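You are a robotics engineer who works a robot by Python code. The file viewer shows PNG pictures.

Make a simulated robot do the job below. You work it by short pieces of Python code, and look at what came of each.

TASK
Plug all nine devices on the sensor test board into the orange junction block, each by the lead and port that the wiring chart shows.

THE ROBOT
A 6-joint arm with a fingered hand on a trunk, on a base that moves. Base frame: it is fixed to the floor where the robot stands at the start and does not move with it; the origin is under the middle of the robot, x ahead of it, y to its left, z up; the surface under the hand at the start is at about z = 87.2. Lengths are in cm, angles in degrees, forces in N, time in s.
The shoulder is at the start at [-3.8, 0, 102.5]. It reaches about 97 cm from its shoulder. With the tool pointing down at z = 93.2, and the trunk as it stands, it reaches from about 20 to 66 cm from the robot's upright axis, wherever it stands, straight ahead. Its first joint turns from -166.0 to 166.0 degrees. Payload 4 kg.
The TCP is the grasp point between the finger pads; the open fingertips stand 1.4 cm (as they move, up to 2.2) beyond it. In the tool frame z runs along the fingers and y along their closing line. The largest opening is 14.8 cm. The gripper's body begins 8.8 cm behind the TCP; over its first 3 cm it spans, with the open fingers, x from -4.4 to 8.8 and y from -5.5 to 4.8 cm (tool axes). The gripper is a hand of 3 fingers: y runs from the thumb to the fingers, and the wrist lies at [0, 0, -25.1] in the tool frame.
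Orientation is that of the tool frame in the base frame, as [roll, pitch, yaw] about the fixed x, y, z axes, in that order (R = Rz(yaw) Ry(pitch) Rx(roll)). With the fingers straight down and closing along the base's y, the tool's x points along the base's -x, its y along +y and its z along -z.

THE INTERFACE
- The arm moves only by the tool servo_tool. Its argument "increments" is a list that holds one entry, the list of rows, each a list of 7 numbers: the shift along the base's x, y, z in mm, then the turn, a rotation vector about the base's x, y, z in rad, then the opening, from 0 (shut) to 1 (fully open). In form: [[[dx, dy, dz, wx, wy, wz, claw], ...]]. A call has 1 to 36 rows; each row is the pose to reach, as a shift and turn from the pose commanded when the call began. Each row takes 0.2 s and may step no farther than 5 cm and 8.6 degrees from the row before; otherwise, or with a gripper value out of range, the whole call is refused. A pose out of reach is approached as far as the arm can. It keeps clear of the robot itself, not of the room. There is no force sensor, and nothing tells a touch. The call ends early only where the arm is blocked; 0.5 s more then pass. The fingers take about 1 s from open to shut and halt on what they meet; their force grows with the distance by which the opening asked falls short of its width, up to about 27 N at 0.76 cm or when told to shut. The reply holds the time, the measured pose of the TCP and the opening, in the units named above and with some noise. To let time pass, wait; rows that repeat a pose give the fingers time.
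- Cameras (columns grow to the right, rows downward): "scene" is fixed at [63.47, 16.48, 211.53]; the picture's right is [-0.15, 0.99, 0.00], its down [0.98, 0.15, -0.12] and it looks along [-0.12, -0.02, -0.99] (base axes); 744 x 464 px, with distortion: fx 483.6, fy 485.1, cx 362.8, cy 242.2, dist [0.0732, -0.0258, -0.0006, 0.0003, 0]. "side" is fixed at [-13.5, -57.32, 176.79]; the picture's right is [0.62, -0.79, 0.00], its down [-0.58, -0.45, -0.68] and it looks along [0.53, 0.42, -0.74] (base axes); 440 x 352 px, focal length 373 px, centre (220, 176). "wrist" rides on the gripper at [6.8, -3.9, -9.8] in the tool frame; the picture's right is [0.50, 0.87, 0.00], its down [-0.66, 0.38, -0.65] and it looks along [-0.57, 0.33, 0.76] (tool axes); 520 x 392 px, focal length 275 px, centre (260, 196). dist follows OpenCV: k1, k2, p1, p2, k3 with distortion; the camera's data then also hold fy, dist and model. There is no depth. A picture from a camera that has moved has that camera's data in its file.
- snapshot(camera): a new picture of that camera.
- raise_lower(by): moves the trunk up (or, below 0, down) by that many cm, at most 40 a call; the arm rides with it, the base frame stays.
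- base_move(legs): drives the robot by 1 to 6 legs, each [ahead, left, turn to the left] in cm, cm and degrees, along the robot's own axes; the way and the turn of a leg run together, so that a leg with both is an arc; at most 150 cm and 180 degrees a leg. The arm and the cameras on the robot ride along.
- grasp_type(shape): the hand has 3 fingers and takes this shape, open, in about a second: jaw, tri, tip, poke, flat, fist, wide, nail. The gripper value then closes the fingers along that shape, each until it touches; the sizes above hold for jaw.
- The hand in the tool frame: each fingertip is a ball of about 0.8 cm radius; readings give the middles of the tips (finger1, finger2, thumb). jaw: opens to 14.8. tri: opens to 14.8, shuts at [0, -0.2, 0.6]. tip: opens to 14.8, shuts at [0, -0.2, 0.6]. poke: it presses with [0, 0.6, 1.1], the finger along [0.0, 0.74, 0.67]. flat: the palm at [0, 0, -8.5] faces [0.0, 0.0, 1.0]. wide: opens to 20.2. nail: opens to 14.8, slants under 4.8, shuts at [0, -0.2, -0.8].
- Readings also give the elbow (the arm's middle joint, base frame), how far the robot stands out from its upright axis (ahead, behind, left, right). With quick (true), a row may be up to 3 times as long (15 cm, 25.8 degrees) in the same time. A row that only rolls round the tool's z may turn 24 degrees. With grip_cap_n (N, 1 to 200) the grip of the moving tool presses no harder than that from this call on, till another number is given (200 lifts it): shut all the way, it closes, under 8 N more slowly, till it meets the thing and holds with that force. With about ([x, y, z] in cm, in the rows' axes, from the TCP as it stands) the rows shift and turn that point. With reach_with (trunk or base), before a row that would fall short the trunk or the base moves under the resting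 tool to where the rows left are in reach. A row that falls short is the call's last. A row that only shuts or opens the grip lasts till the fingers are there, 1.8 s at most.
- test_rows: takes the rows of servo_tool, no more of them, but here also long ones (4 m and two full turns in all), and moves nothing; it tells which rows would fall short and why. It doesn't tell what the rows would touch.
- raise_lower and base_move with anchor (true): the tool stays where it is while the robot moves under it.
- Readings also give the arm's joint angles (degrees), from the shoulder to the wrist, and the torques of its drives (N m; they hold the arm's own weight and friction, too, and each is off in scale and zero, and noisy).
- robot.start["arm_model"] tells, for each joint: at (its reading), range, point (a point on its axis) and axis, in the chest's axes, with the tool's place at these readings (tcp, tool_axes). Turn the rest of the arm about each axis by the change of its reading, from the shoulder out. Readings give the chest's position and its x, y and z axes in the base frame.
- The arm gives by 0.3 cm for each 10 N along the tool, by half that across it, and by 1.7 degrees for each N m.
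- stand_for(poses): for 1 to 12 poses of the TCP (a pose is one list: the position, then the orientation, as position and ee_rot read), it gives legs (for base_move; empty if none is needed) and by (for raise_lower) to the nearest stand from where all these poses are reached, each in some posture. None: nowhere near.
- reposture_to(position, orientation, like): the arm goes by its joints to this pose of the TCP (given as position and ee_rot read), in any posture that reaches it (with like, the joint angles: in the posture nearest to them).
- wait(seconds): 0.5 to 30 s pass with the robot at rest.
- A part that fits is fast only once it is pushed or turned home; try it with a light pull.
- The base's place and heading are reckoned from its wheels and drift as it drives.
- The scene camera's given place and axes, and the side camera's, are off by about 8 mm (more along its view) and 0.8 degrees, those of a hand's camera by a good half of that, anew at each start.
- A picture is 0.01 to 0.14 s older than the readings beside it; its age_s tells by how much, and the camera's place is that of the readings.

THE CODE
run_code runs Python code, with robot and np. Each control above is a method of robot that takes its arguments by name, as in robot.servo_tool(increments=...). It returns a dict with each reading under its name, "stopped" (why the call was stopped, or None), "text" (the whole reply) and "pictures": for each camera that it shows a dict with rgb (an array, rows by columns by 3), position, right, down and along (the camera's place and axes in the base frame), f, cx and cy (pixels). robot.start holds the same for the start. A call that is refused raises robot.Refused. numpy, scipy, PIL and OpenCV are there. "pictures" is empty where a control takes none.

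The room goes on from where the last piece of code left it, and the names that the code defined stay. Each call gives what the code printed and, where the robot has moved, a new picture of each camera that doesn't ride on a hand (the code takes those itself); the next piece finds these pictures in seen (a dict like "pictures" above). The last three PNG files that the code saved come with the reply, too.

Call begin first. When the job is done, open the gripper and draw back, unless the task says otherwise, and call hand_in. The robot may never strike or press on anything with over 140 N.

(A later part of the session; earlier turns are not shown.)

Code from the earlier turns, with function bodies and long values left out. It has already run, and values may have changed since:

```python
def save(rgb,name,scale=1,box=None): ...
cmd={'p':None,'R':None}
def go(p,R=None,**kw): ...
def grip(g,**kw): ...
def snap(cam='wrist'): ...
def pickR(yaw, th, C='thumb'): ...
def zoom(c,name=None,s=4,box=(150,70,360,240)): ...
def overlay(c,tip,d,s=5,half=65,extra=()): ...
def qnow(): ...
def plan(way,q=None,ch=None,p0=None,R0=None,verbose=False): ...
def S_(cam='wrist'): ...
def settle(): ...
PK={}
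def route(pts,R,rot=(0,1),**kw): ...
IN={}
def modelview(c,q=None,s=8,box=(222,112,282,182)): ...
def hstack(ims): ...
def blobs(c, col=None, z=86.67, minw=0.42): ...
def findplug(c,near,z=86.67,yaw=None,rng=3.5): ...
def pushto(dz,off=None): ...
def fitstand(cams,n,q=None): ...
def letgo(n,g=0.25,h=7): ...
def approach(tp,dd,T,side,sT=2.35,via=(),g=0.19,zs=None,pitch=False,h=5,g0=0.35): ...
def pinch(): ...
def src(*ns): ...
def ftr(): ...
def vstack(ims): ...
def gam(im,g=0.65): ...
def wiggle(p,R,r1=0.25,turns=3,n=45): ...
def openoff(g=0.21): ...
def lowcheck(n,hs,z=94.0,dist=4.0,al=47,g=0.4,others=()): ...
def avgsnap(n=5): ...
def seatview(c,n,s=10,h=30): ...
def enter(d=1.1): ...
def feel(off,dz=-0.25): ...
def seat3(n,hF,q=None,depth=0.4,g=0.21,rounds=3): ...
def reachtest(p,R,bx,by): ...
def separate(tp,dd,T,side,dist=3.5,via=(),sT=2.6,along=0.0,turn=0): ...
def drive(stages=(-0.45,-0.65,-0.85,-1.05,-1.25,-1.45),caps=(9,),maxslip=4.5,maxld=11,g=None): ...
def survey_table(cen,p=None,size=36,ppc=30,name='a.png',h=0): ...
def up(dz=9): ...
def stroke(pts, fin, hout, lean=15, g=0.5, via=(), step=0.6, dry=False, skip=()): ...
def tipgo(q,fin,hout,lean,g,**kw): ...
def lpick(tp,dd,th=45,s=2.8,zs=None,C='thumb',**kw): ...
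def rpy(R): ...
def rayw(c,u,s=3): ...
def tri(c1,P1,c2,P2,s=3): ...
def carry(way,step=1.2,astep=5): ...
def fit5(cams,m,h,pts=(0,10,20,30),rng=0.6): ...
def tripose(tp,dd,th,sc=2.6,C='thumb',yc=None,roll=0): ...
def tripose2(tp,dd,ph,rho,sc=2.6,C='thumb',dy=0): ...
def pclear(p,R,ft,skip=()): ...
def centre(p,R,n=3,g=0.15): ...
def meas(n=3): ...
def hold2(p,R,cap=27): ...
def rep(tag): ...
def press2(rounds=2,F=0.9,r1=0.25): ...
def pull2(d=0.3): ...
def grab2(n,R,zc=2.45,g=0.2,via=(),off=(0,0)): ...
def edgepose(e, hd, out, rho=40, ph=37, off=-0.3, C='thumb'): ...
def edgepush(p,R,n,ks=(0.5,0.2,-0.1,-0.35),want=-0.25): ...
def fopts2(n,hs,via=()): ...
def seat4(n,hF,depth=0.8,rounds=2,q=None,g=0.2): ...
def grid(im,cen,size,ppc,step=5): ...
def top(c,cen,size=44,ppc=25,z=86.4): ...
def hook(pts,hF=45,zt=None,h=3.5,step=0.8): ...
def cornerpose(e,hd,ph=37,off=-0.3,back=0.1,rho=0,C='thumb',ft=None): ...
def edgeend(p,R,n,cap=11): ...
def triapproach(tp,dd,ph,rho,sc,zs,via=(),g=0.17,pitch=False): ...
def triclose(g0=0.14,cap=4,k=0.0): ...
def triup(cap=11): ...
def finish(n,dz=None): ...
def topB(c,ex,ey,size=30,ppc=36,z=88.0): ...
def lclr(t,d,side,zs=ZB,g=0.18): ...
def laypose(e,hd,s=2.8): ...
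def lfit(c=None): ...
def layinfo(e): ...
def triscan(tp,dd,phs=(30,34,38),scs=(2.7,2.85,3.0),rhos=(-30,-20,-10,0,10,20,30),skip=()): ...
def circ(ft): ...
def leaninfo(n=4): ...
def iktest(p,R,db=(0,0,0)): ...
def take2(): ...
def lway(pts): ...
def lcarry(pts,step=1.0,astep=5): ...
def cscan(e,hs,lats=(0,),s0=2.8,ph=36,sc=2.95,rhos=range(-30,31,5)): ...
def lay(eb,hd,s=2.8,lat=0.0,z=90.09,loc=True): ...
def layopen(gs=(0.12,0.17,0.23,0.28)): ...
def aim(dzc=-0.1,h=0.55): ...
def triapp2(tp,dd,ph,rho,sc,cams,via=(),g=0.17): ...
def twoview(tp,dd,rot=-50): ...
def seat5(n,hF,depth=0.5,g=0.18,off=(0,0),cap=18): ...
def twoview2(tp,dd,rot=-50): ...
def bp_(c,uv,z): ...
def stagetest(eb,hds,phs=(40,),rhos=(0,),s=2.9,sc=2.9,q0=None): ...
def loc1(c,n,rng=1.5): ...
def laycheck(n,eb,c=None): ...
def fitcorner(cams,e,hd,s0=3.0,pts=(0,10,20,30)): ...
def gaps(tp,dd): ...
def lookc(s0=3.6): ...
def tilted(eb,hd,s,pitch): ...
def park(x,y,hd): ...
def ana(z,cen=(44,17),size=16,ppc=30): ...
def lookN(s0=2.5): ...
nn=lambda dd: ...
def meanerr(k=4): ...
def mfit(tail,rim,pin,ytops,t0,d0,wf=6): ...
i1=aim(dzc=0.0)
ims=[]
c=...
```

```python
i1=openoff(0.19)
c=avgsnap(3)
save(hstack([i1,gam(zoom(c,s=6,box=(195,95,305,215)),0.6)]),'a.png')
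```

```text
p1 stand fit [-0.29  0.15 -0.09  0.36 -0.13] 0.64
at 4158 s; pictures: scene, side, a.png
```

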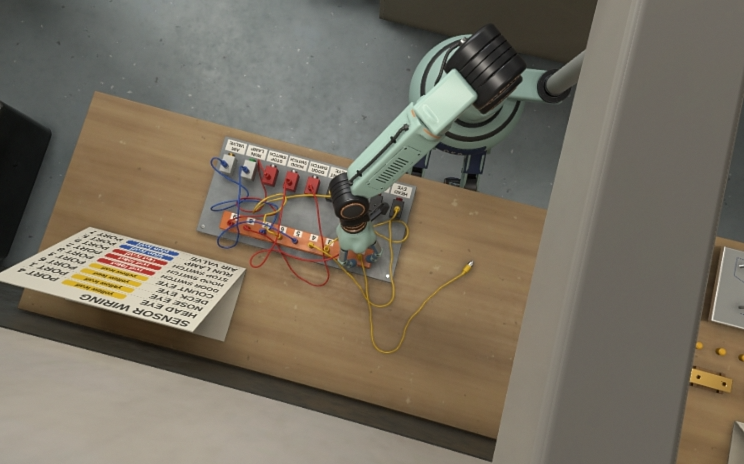

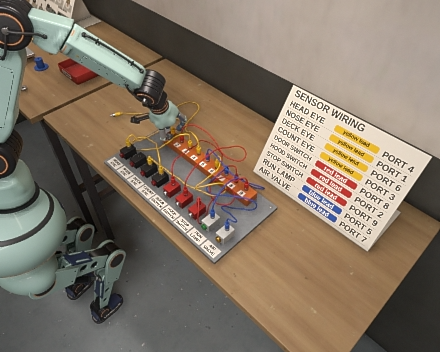

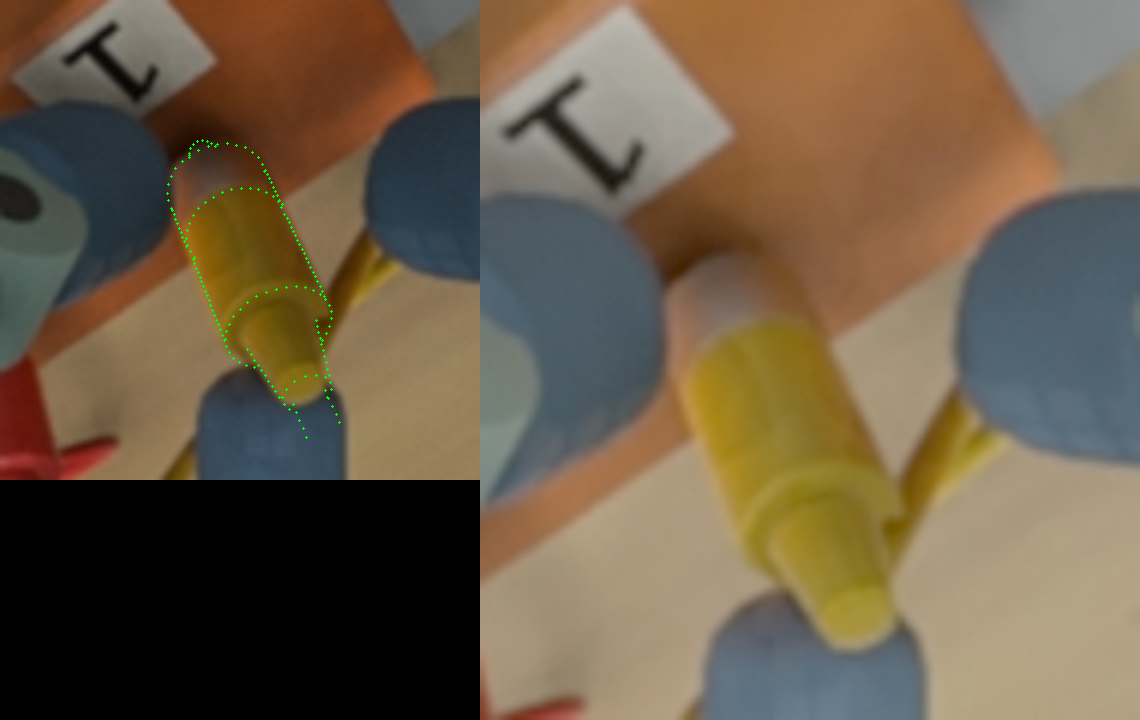

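```python
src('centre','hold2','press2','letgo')
save(seat4('p1',202,depth=0.75,rounds=1,g=0.2),'a.png')
```

```text
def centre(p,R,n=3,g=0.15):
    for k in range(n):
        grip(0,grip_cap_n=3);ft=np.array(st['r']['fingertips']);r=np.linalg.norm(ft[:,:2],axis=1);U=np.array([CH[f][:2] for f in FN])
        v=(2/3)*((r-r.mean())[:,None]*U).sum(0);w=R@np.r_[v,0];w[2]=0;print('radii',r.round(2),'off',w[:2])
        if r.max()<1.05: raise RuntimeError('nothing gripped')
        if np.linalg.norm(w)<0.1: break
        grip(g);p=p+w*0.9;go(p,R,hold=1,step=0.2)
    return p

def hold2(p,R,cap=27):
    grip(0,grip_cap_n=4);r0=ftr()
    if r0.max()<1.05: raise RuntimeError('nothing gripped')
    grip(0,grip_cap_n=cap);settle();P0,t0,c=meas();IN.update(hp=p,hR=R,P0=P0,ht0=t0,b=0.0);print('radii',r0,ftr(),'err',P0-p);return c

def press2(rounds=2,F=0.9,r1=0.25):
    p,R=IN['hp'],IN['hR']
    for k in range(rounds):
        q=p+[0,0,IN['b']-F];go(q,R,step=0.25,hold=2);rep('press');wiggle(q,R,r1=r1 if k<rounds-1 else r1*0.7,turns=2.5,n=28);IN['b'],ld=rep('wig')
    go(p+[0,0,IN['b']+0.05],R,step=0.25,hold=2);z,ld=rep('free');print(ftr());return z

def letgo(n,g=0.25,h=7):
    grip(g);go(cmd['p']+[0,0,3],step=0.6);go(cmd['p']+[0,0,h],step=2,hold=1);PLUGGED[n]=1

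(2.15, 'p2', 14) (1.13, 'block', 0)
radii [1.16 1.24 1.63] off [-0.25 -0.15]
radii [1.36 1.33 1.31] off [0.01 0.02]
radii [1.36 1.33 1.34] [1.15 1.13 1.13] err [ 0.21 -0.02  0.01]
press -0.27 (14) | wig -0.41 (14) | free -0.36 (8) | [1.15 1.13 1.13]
at 4180 s; pictures: scene, side, a.png
```

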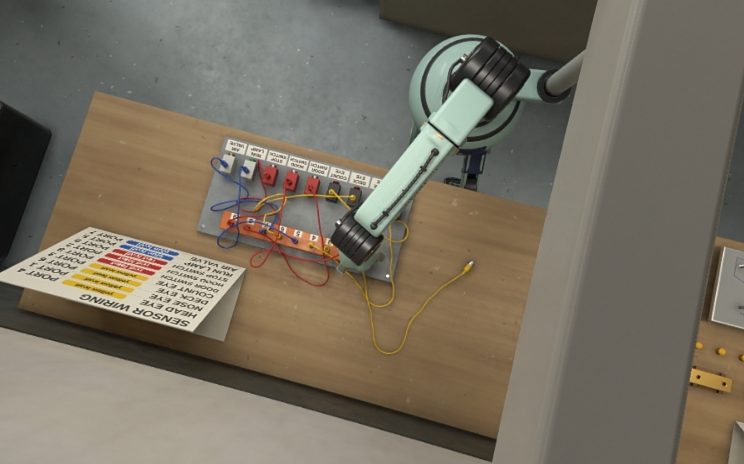

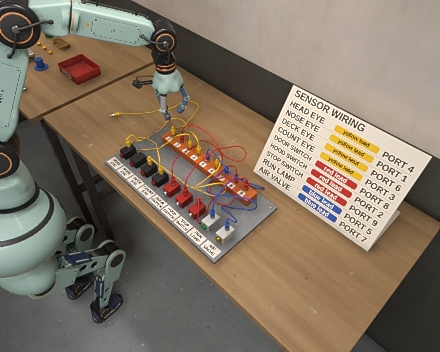

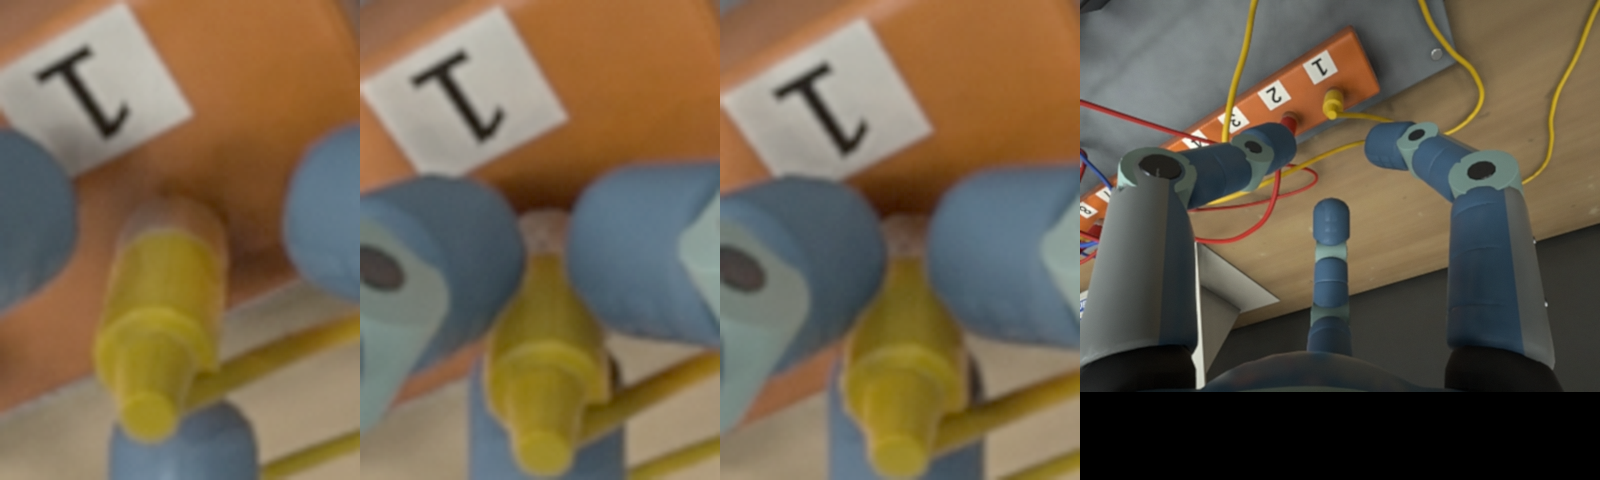

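```python
r=lowcheck('p1',(105,115,95,125,85),z=95,dist=6.5,al=47,g=0.6)
c=avgsnap()
save(vstack([hstack([seatview(c,n,s=8,h=28) for n in ('p1','p2')]),gam(zoom(c,s=2,box=(0,0,520,392)))]),'a.png');print(qnow().round())
```

```text
105 (3.18, 'plug HEAD', 19) True
[  2.   5. 126. -71.  47.  67.]
at 4184 s; pictures: scene, side, a.png
```

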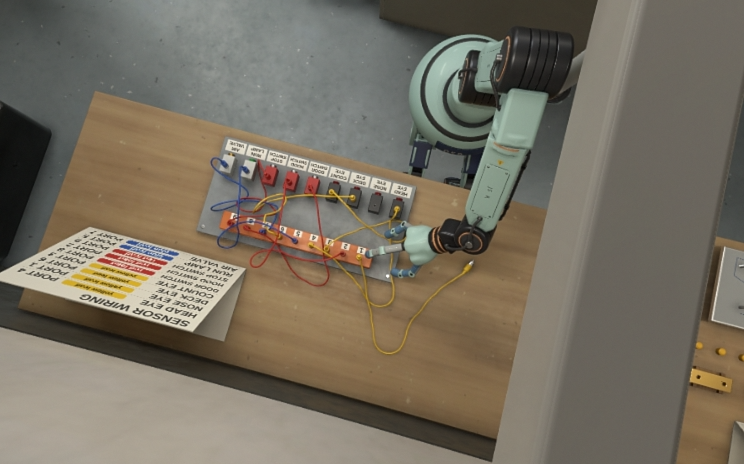

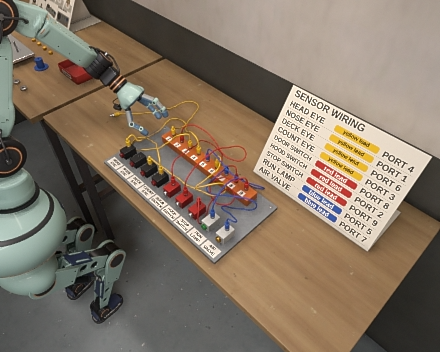

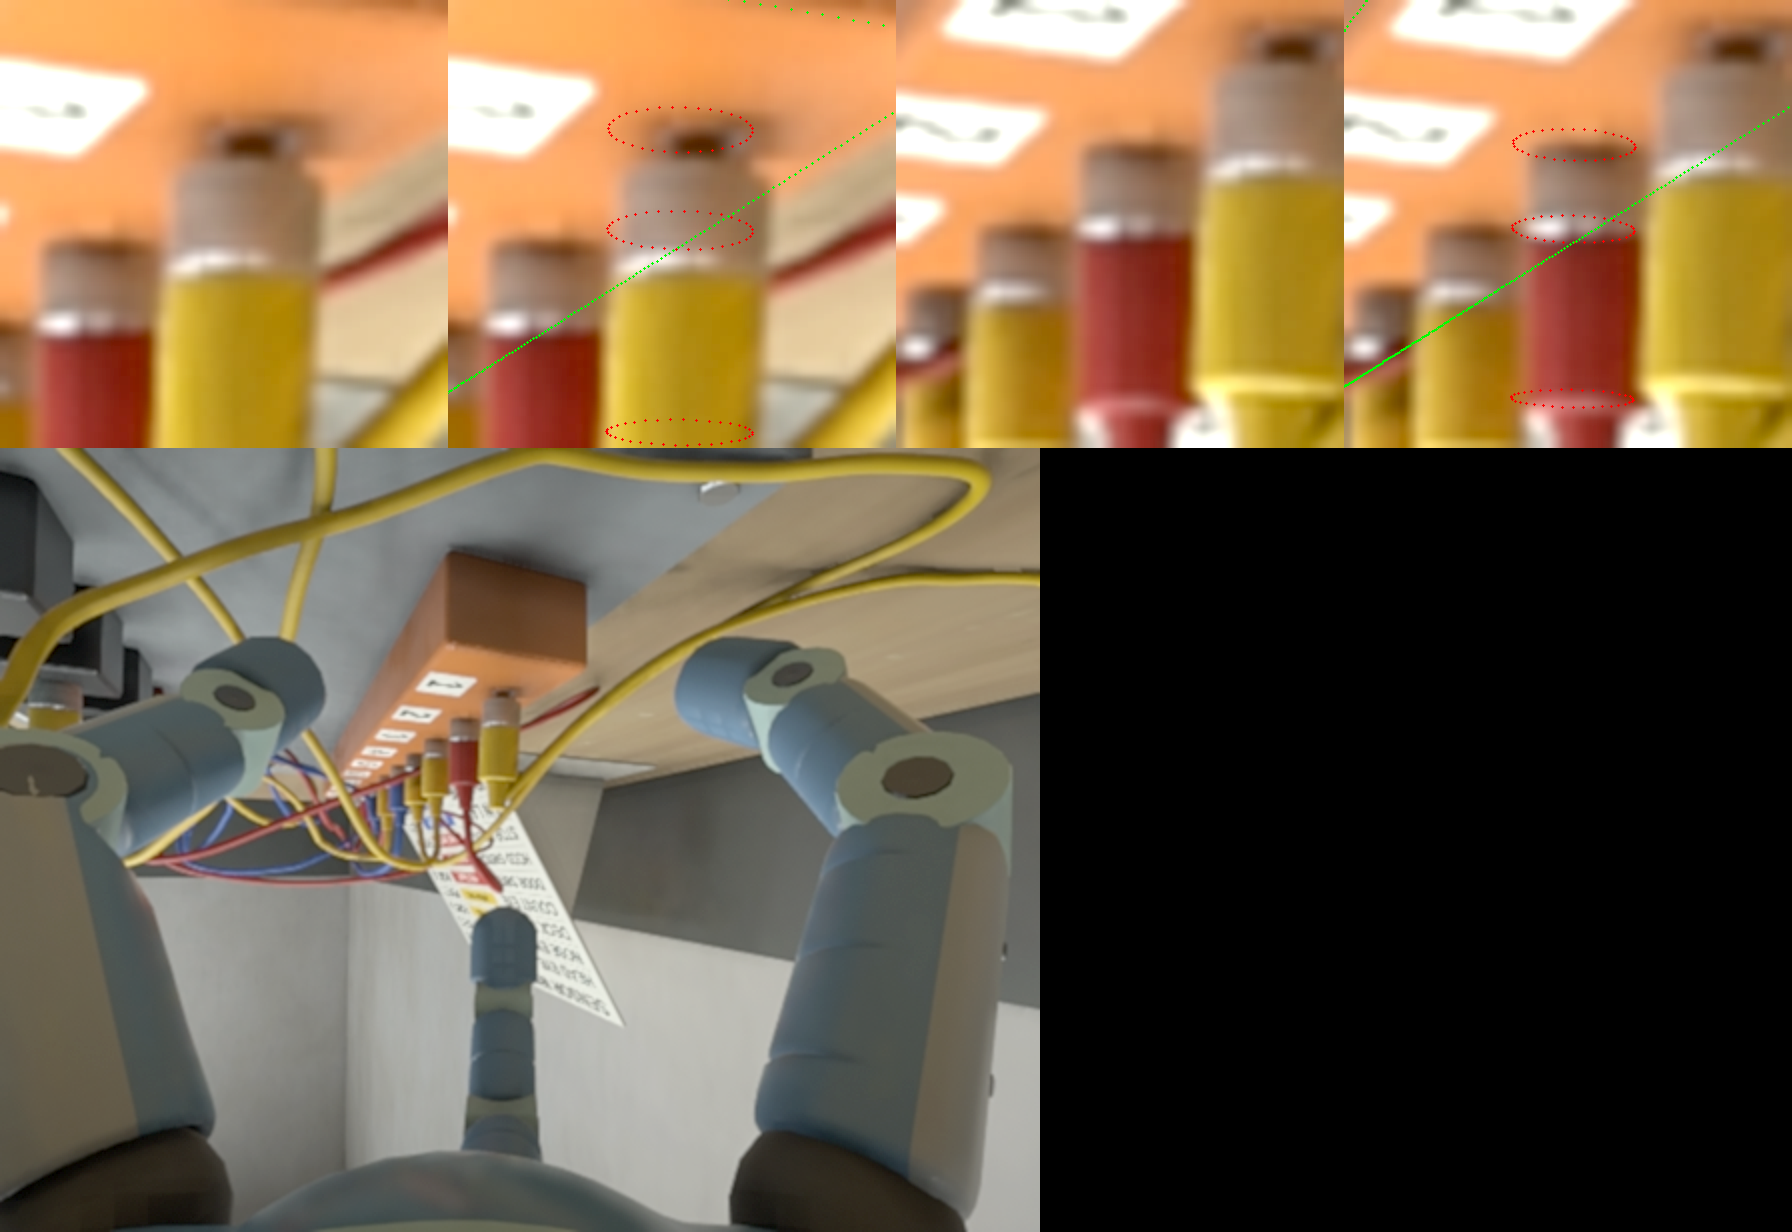

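```python
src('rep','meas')
q=IN['qs'];R=pickR(202,0,'thumb')
route([cmd['p']+[0,0,4],np.array([q[0],q[1],100.])],R,g=0.25,grip_cap_n=5);go([q[0]-0.2,q[1]-0.1,96.5],R,step=1,hold=2);settle();c=avgsnap(3)
t,d=fitstand([c],'p1',q);print(q,t,d,meanerr())
save(hstack([overlay(c,t,d,s=5,half=60),c['rgb']]),'a.png')
```

```text
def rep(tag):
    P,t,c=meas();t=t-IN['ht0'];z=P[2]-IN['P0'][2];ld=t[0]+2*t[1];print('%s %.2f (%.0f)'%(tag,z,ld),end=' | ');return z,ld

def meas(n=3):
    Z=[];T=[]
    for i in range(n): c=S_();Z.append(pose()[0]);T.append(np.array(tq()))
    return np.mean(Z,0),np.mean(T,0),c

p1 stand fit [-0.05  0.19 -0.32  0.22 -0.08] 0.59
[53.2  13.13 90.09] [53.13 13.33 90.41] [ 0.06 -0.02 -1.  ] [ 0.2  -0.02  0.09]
at 4189 s; pictures: scene, side, a.png
```

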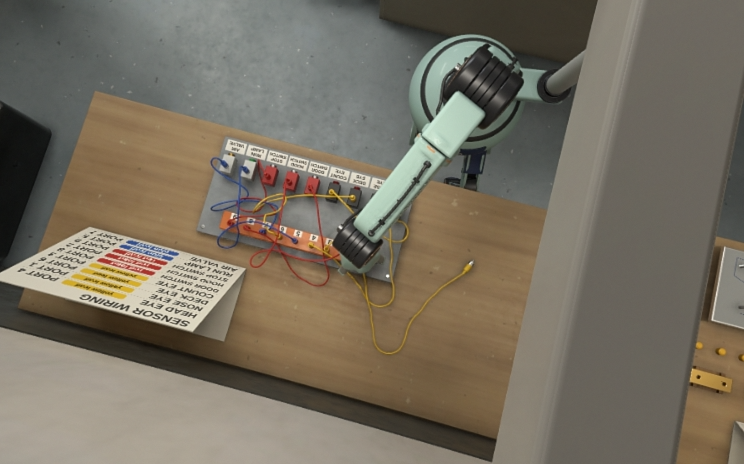

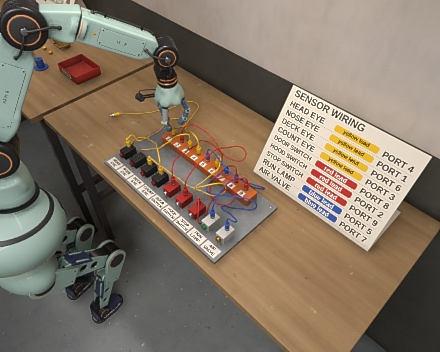

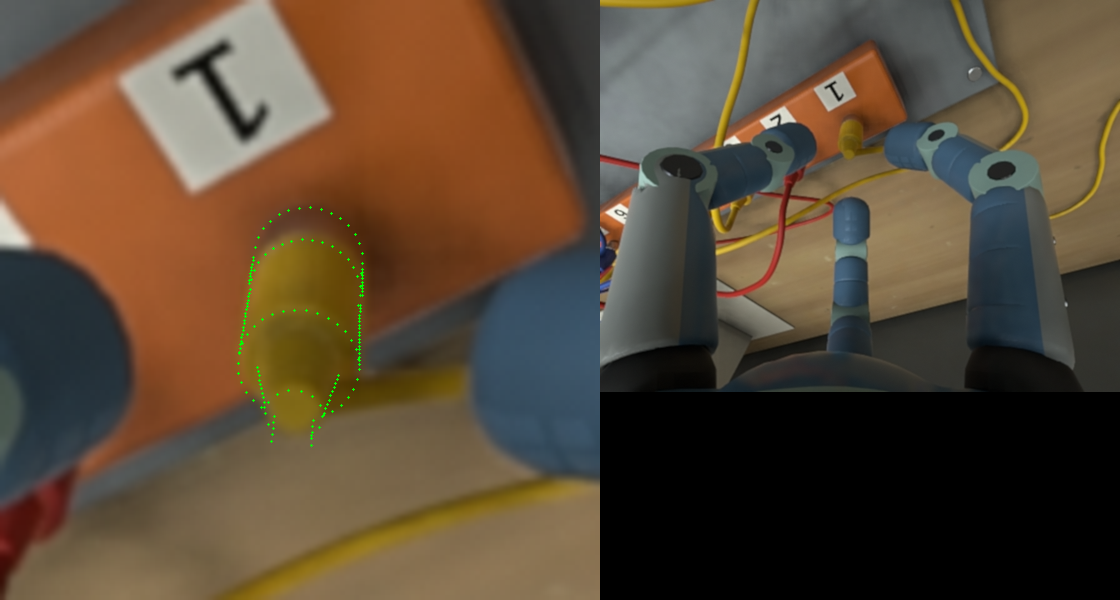

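```python
p=np.array([q[0]-0.28,q[1]-0.1,90.09+2.4+0.88-0.55])
go(p+[0,0,2],R,g=0.2,step=0.6,hold=1);go(p,R,step=0.4,hold=1);settle();c=S_();p=centre(p,R,n=2);print(p)
p=p+[0.1,0,0];c0=hold2(p,R,cap=26);go(p,R,hold=1)
press2(2,F=1.0,r1=0.3);c1=S_()
save(hstack([gam(zoom(k,s=5,box=(195,85,305,215)),0.6) for k in (c,c0,c1)]),'a.png')
```

```text
radii [1.2  1.45 1.2 ] off [ 0.13 -0.1 ]
radii [1.42 1.24 1.28] off [-0.01  0.11]
[53.04 13.04 92.82]
radii [1.28 1.31 1.32] [1.16 1.23 1.04] err [ 0.05  0.18 -0.1 ]
press -0.40 (14) | wig -0.42 (14) | press -0.47 (21) | wig -0.50 (21) | free -0.44 (-1) | [1.13 1.21 1.04]
at 4218 s; pictures: scene, side, a.png
```

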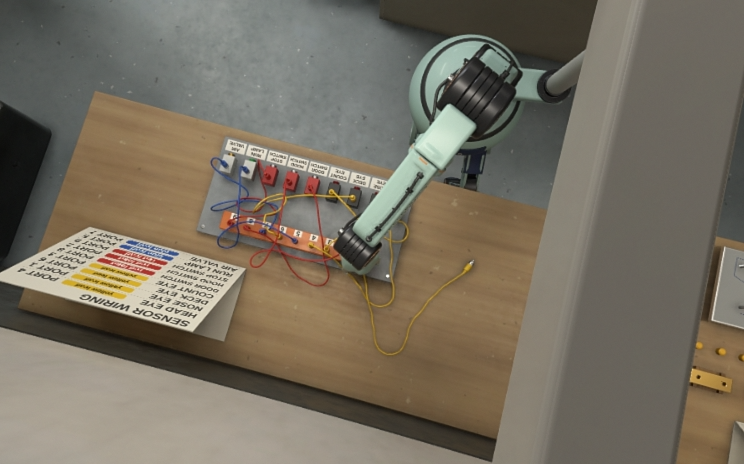

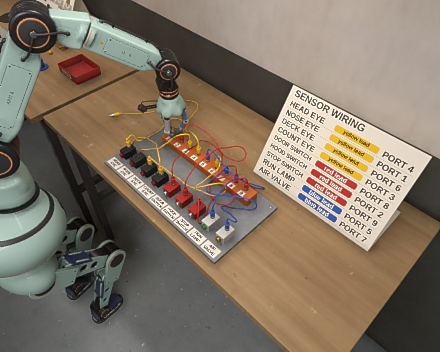

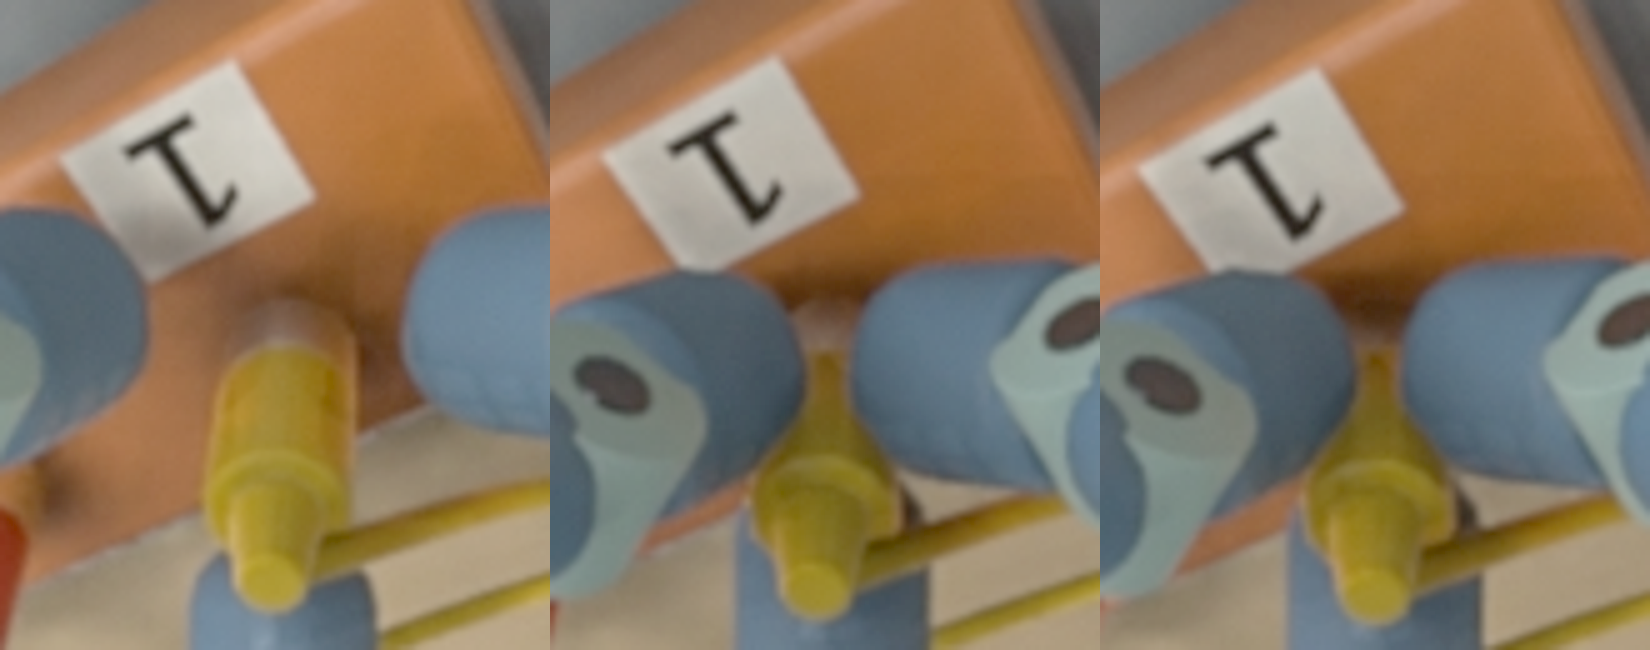

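```python
letgo('p1',g=0.22,h=6)
r=lowcheck('p1',(105,115,95,125,85),z=95,dist=6.5,al=47,g=0.6)
c=avgsnap()
save(vstack([hstack([seatview(c,n,s=8,h=28) for n in ('p1','p3')]),gam(zoom(c,s=4,box=(130,40,370,240)))]),'a.png');print(qnow().round())
```

```text
105 (3.18, 'plug HEAD', 19) True
[  2.   6. 126. -70.  47.  67.]
at 4226 s; pictures: scene, side, a.png
```

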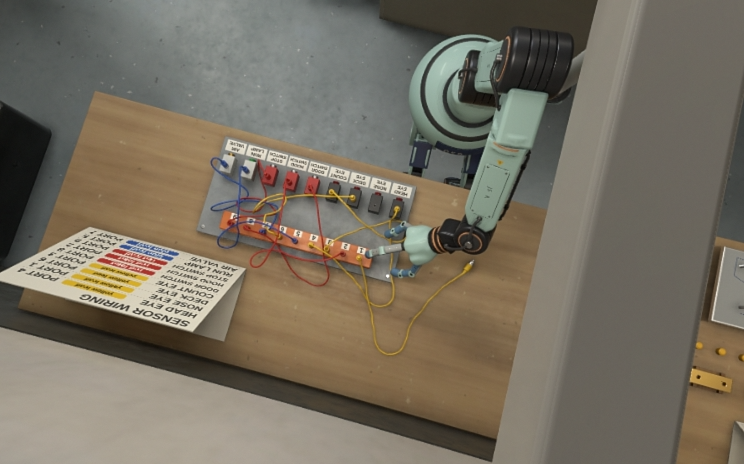

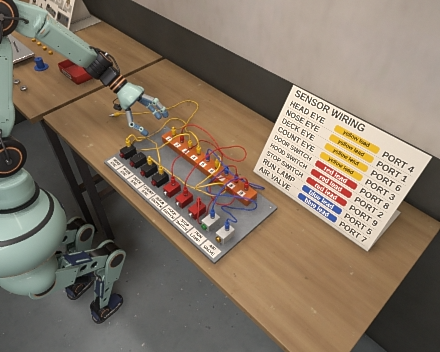

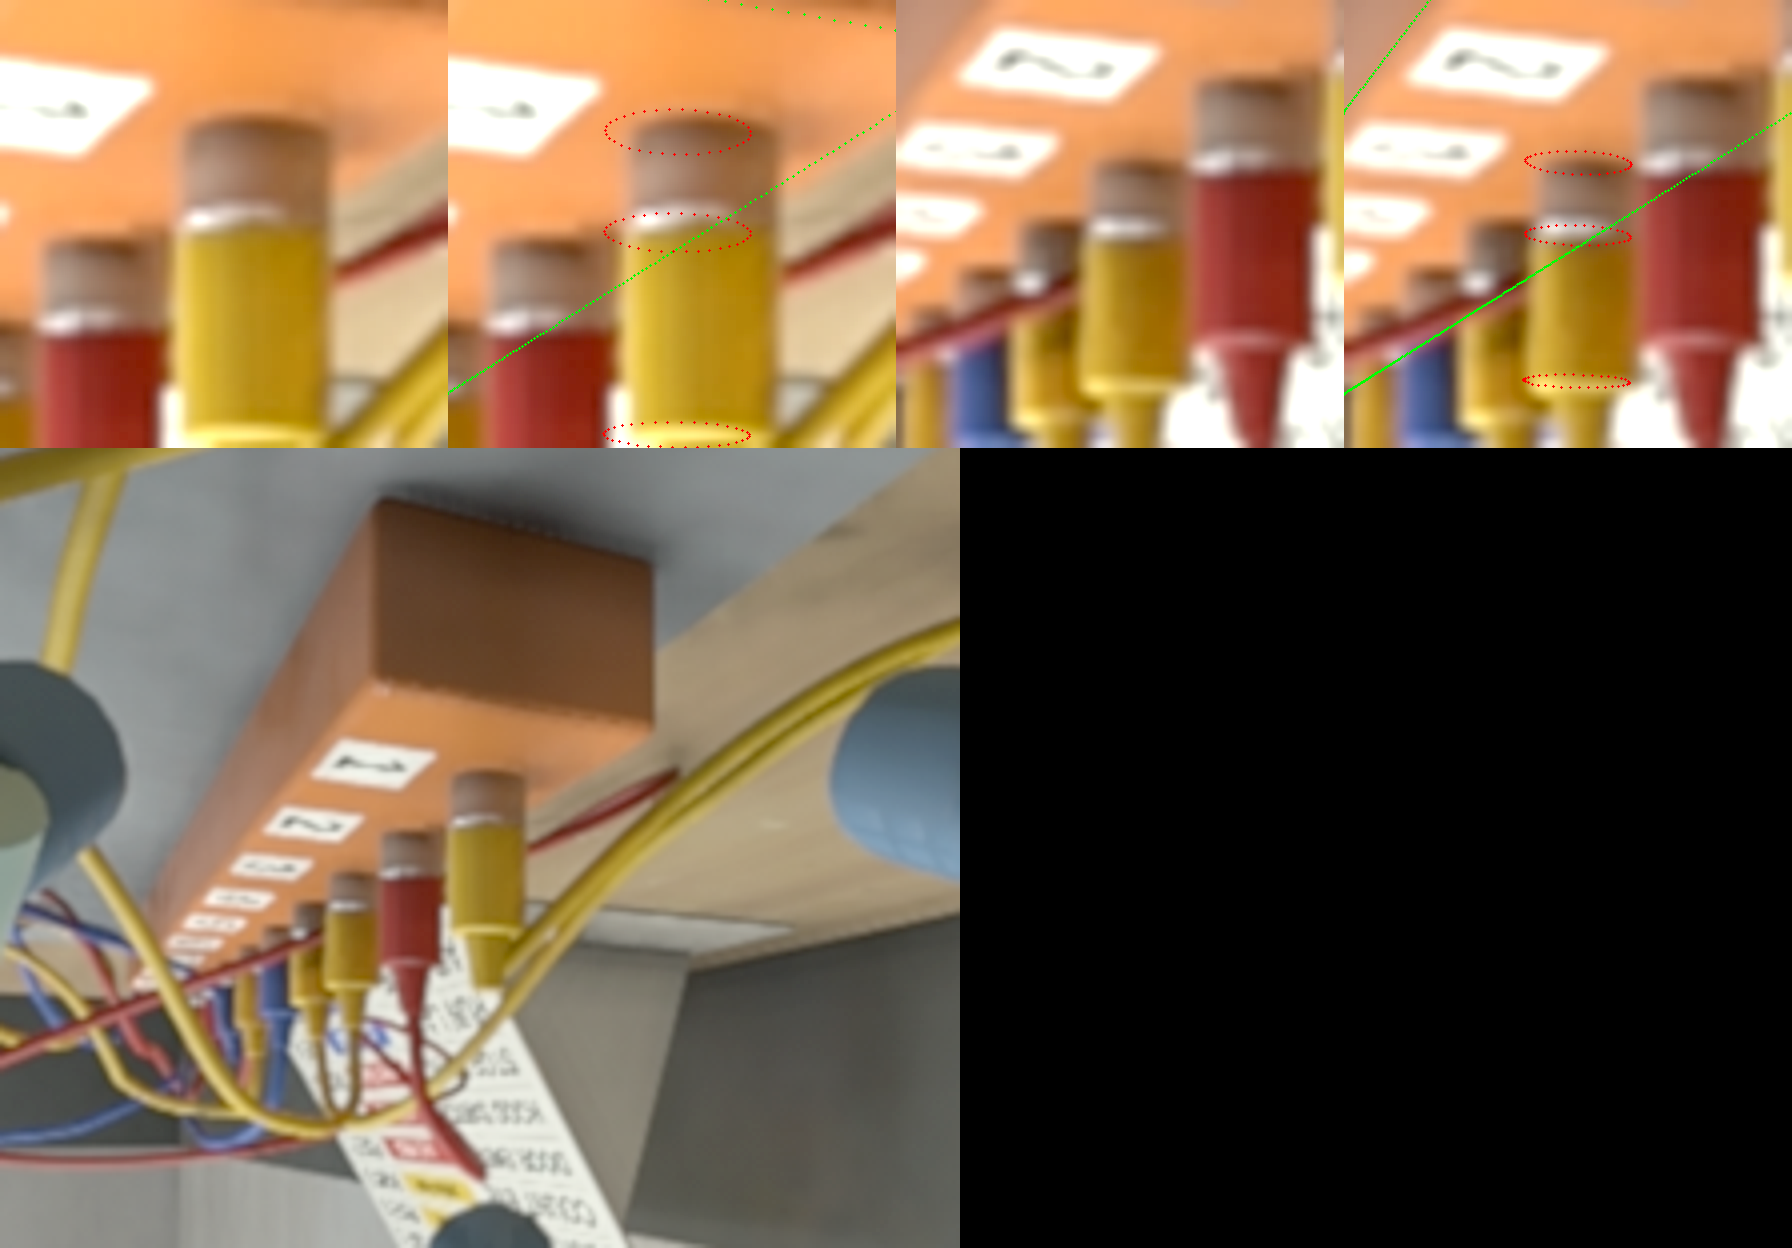

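```python
route([cmd['p']+[0,0,4],np.array([66,24,99.])],pickR(230,0),g=0.9);settle();c=avgsnap(3)
cs=snap('scene')
save(hstack([top(c,(68,22),size=36,ppc=24,z=86.25),top(cs,(62,25),size=48,ppc=18,z=86.5)]),'a.png')
```

```text
at 4230 s; pictures: scene, side, a.png
```

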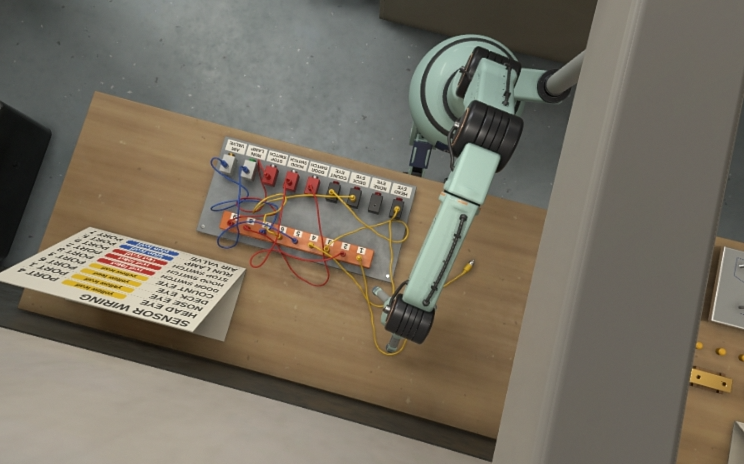

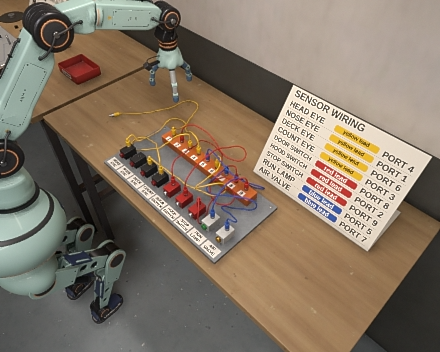

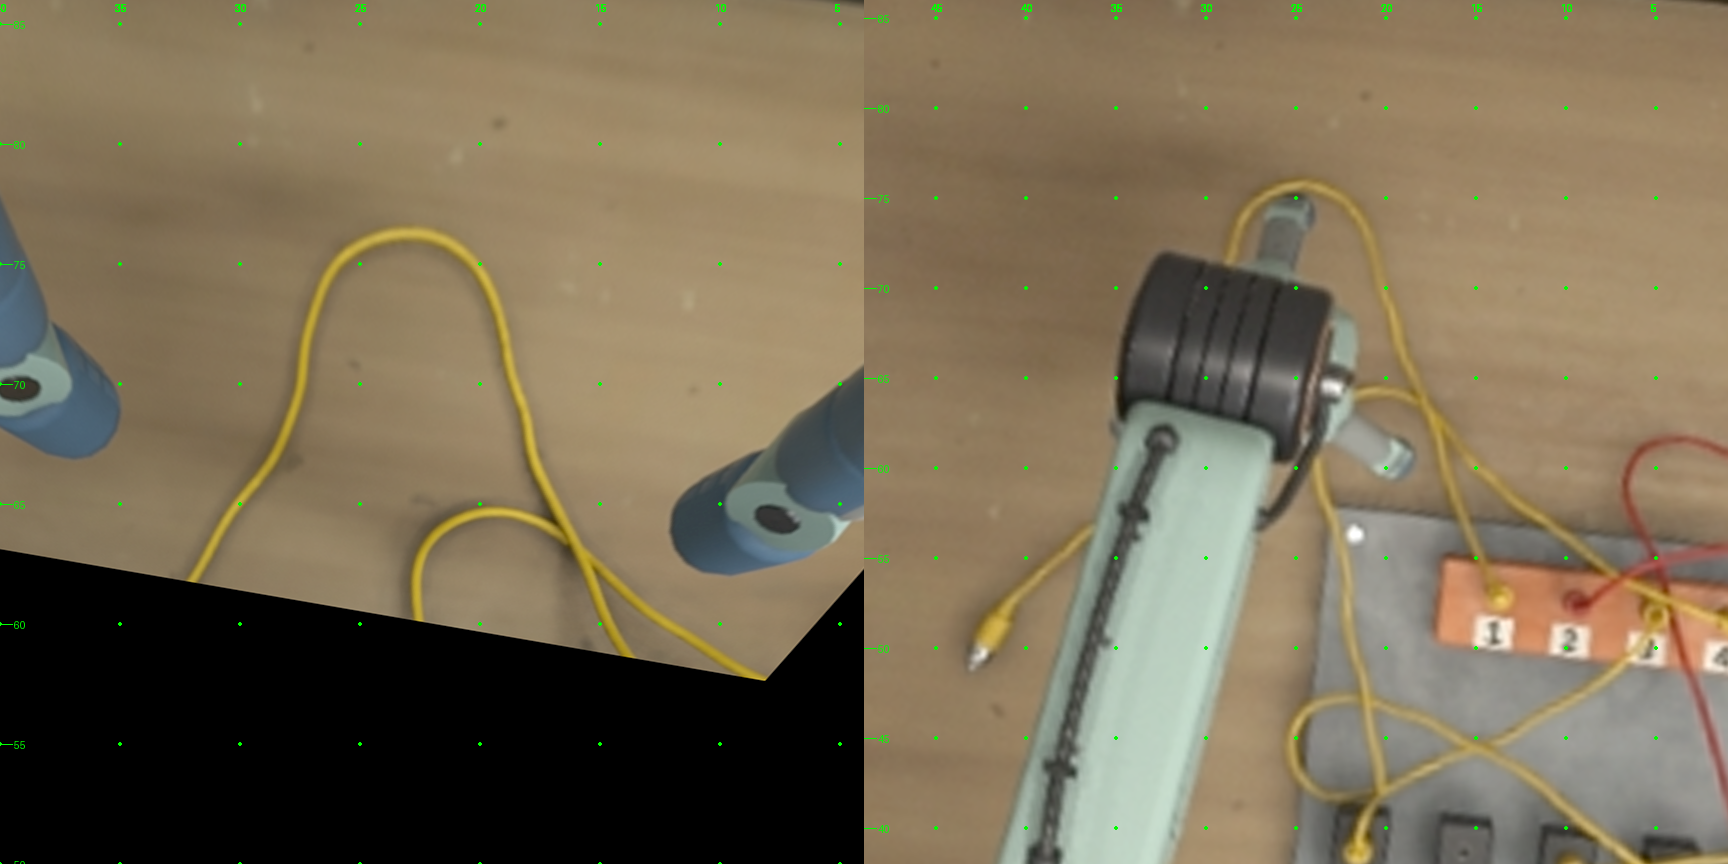

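```python
pts=[(73,23),(73.6,17),(72,10.5)]
R=pickR(250,0);b,Q=plan([(np.array([*q,87.4]),R) for q in pts]+[(np.array([72.2,11.2,91]),R)]);print(b,Q[:,2].min())
if not b:
    im=hook(pts,hF=250,step=0.7,h=3.5)
    route([np.array([70,16,96.]),np.array([56,35,95.])],pickR(225,0),g=0.6);settle();c=avgsnap(3)
    print([(b[0].round(1)) for b in blobs(c,None,86.67)])
    cs=snap('scene');save(vstack([im,hstack([top(cs,(62,22),size=44,ppc=18,z=86.5),gam(zoom(c,s=2,box=(0,0,520,392)))])]),'a.png')
```

```text
None 38.10341586900019
[(10.83, 'board'), (10.68, 'plug p1'), (9.54, 'plug p1')]
touch 0.12:0.5 -0.01:0.5 -0.14:3.4 pose z -0.01
[array([53.4, 30.6, 86.7])]
at 4249 s; pictures: scene, side, a.png
```

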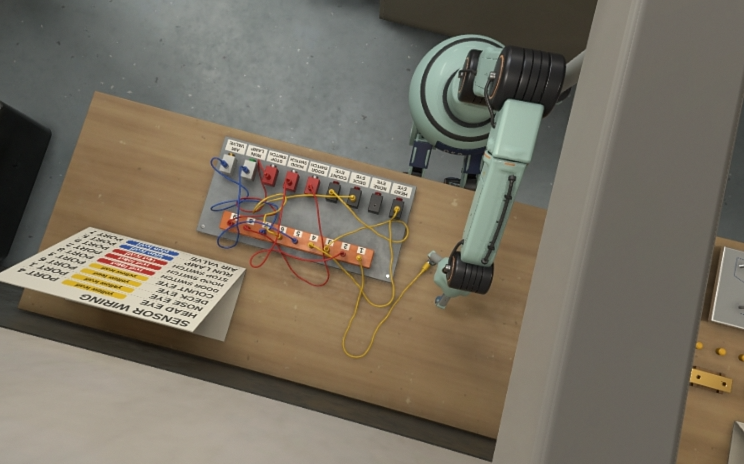

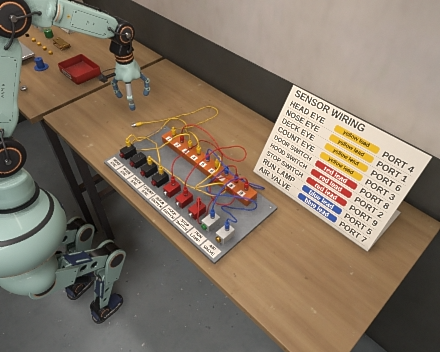

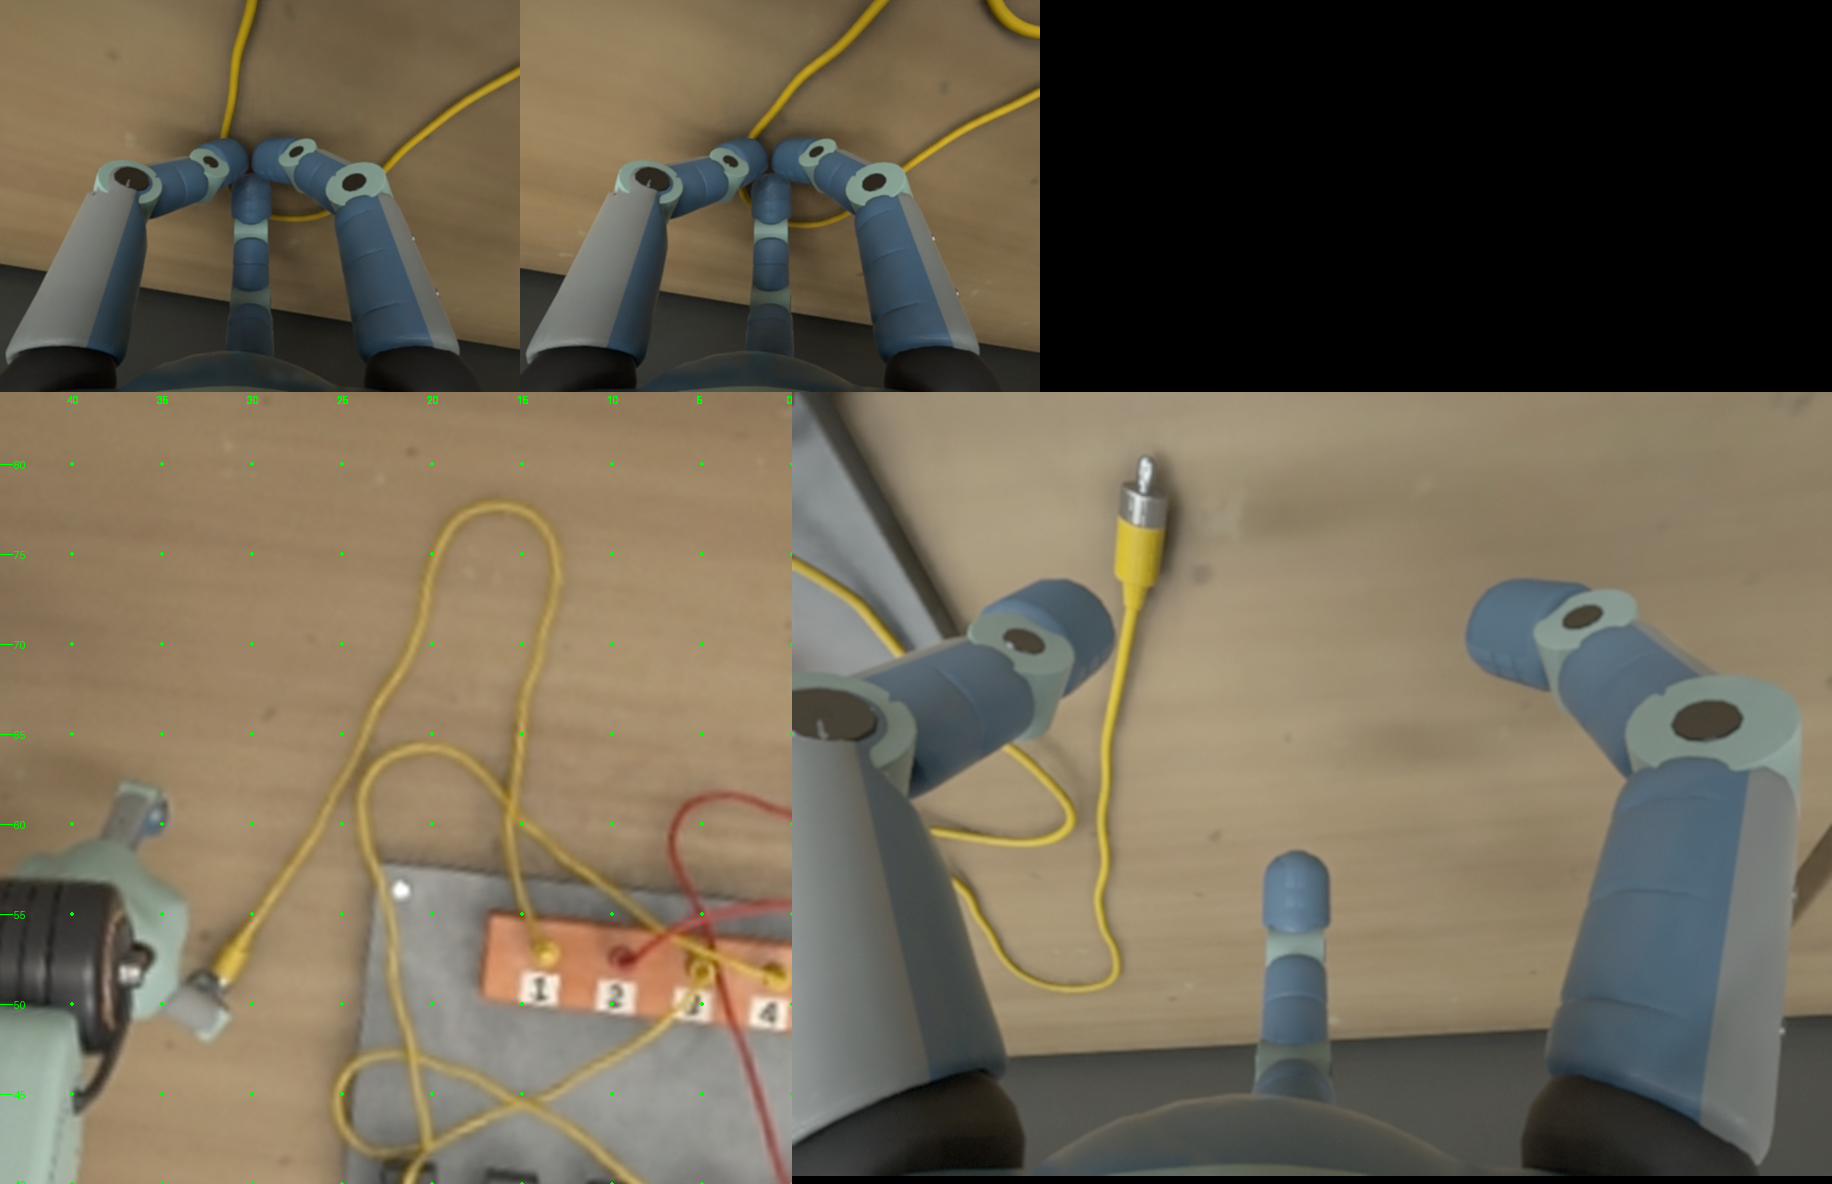

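```python
tp,dd=findplug(c,(53.4,30.6),yaw=146,rng=2)
im=approach(tp,dd,'thumb',+1,sT=2.3,g=0.19,g0=0.3,h=4)
er=meanerr();print(er);PK['p']=PK['p']-0.8*np.array([er[0],er[1],0])
i2=take2();save(hstack([im,i2]),'a.png');print(ftr())
```

```text
plug [50.72 32.19 86.67] 148.5 0.8
4cm [50.72 32.15 86.67] 147.7 -0.0 0.78
2.0 [50.67 32.19 86.67] 147.2 -0.0 0.76 off [-0.06  0.02  0.  ] (4.82, 'board', 17)
0.4 [50.76 32.18 86.67] 147.1 -0.0 0.75 off [ 0.09 -0.01  0.  ] (4.83, 'board', 17)
[ 0.21  0.03 -0.07]
press 0.38 0.45 cap2 [ 1.31  0.77 -1.31  0.74  0.05 -1.8 ] cap [ 1.25  0.62 -1.19  0.75  0.05 -1.8 ]
hfit tip [ 2.35 -0.64  1.27] dir [ 1.   -0.04  0.02] phi 88.7 score 0.73 dist [1.38 1.39 1.39] s [1.17 3.61 2.26]
U-T offset 1.09 (T 2.26 U 1.17 L 3.61) pinch s 1.71 off 0.62 gap 2.70
hfit tip [ 2.29 -0.62  1.37] dir [ 1.   -0.04  0.03] phi 88.1 score 0.73 dist [1.41 1.4  1.43] s [1.12 3.57 2.21]
(np.float64(1.6684589959710372), np.float64(0.6997863083136499), np.float64(2.701647645419365))
[1.4  1.41 1.8 ]
at 4262 s; pictures: scene, side, a.png
```

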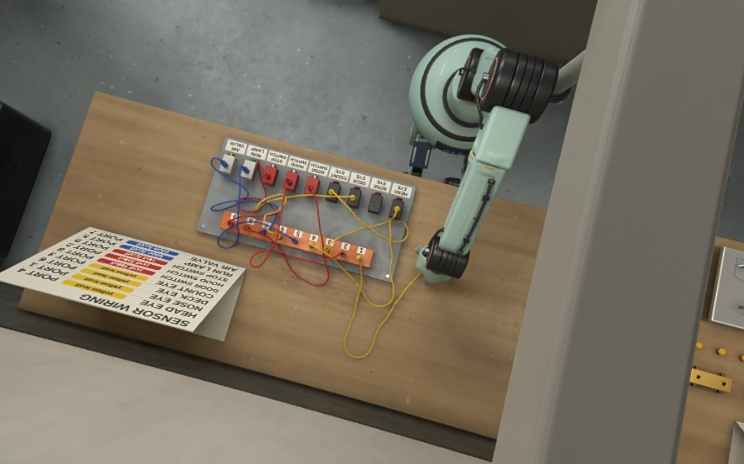

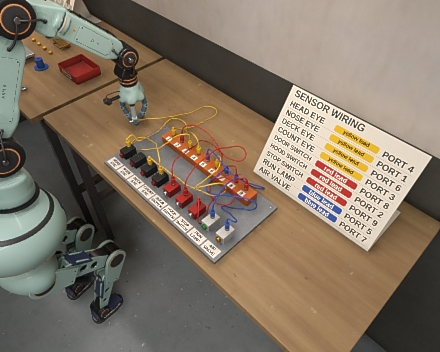

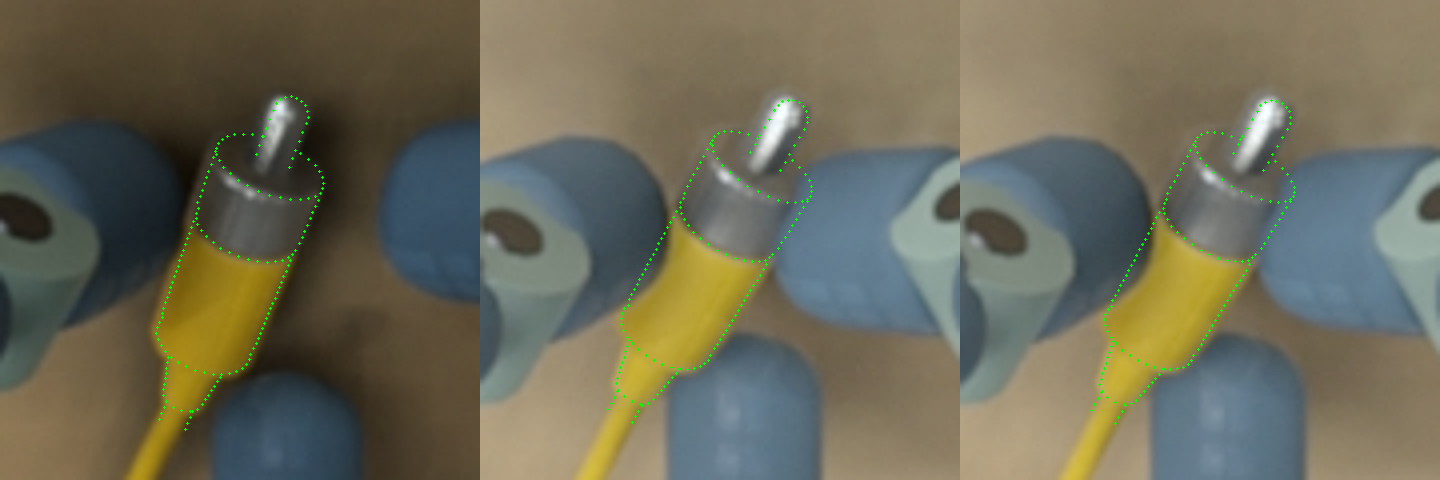

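```python
im=lcarry([(53,29,92,152),(52.5,25,95.5,160),(51,19,96.5,172),(45,16,96.8,176)],step=0.9)
cs=snap('scene');save(hstack([im,top(cs,(58,18),size=40,ppc=19,z=88.5)]),'a.png');print(ftr(),pinch())
```

```text
None [  35.    2.  111.    7.   58. -122.] [(6.89, 'board'), (8.37, 'board'), (4.93, 'plug p1'), (5.18, 'plug HEAD')]
hfit tip [ 2.4  -0.79  1.22] dir [ 1.   -0.08  0.02] phi 88.9 score 0.75 dist [1.45 1.4  1.31] s [1.27 3.71 2.27]
hfit tip [ 2.39 -0.78  1.24] dir [ 1.   -0.08  0.02] phi 89.0 score 0.77 dist [1.45 1.4  1.32] s [1.26 3.7  2.27]
hfit tip [ 2.38 -0.78  1.26] dir [ 1.   -0.08  0.02] phi 88.8 score 0.73 dist [1.46 1.41 1.33] s [1.25 3.69 2.26]
hfit tip [ 2.37 -0.76  1.3 ] dir [ 1.   -0.07  0.03] phi 88.4 score 0.76 dist [1.46 1.42 1.34] s [1.24 3.68 2.26]
[1.4  1.41 1.8 ] (np.float64(1.7489739022807556), np.float64(0.6359365191490646), np.float64(2.701647645419365))
at 4269 s; pictures: scene, side, a.png
```

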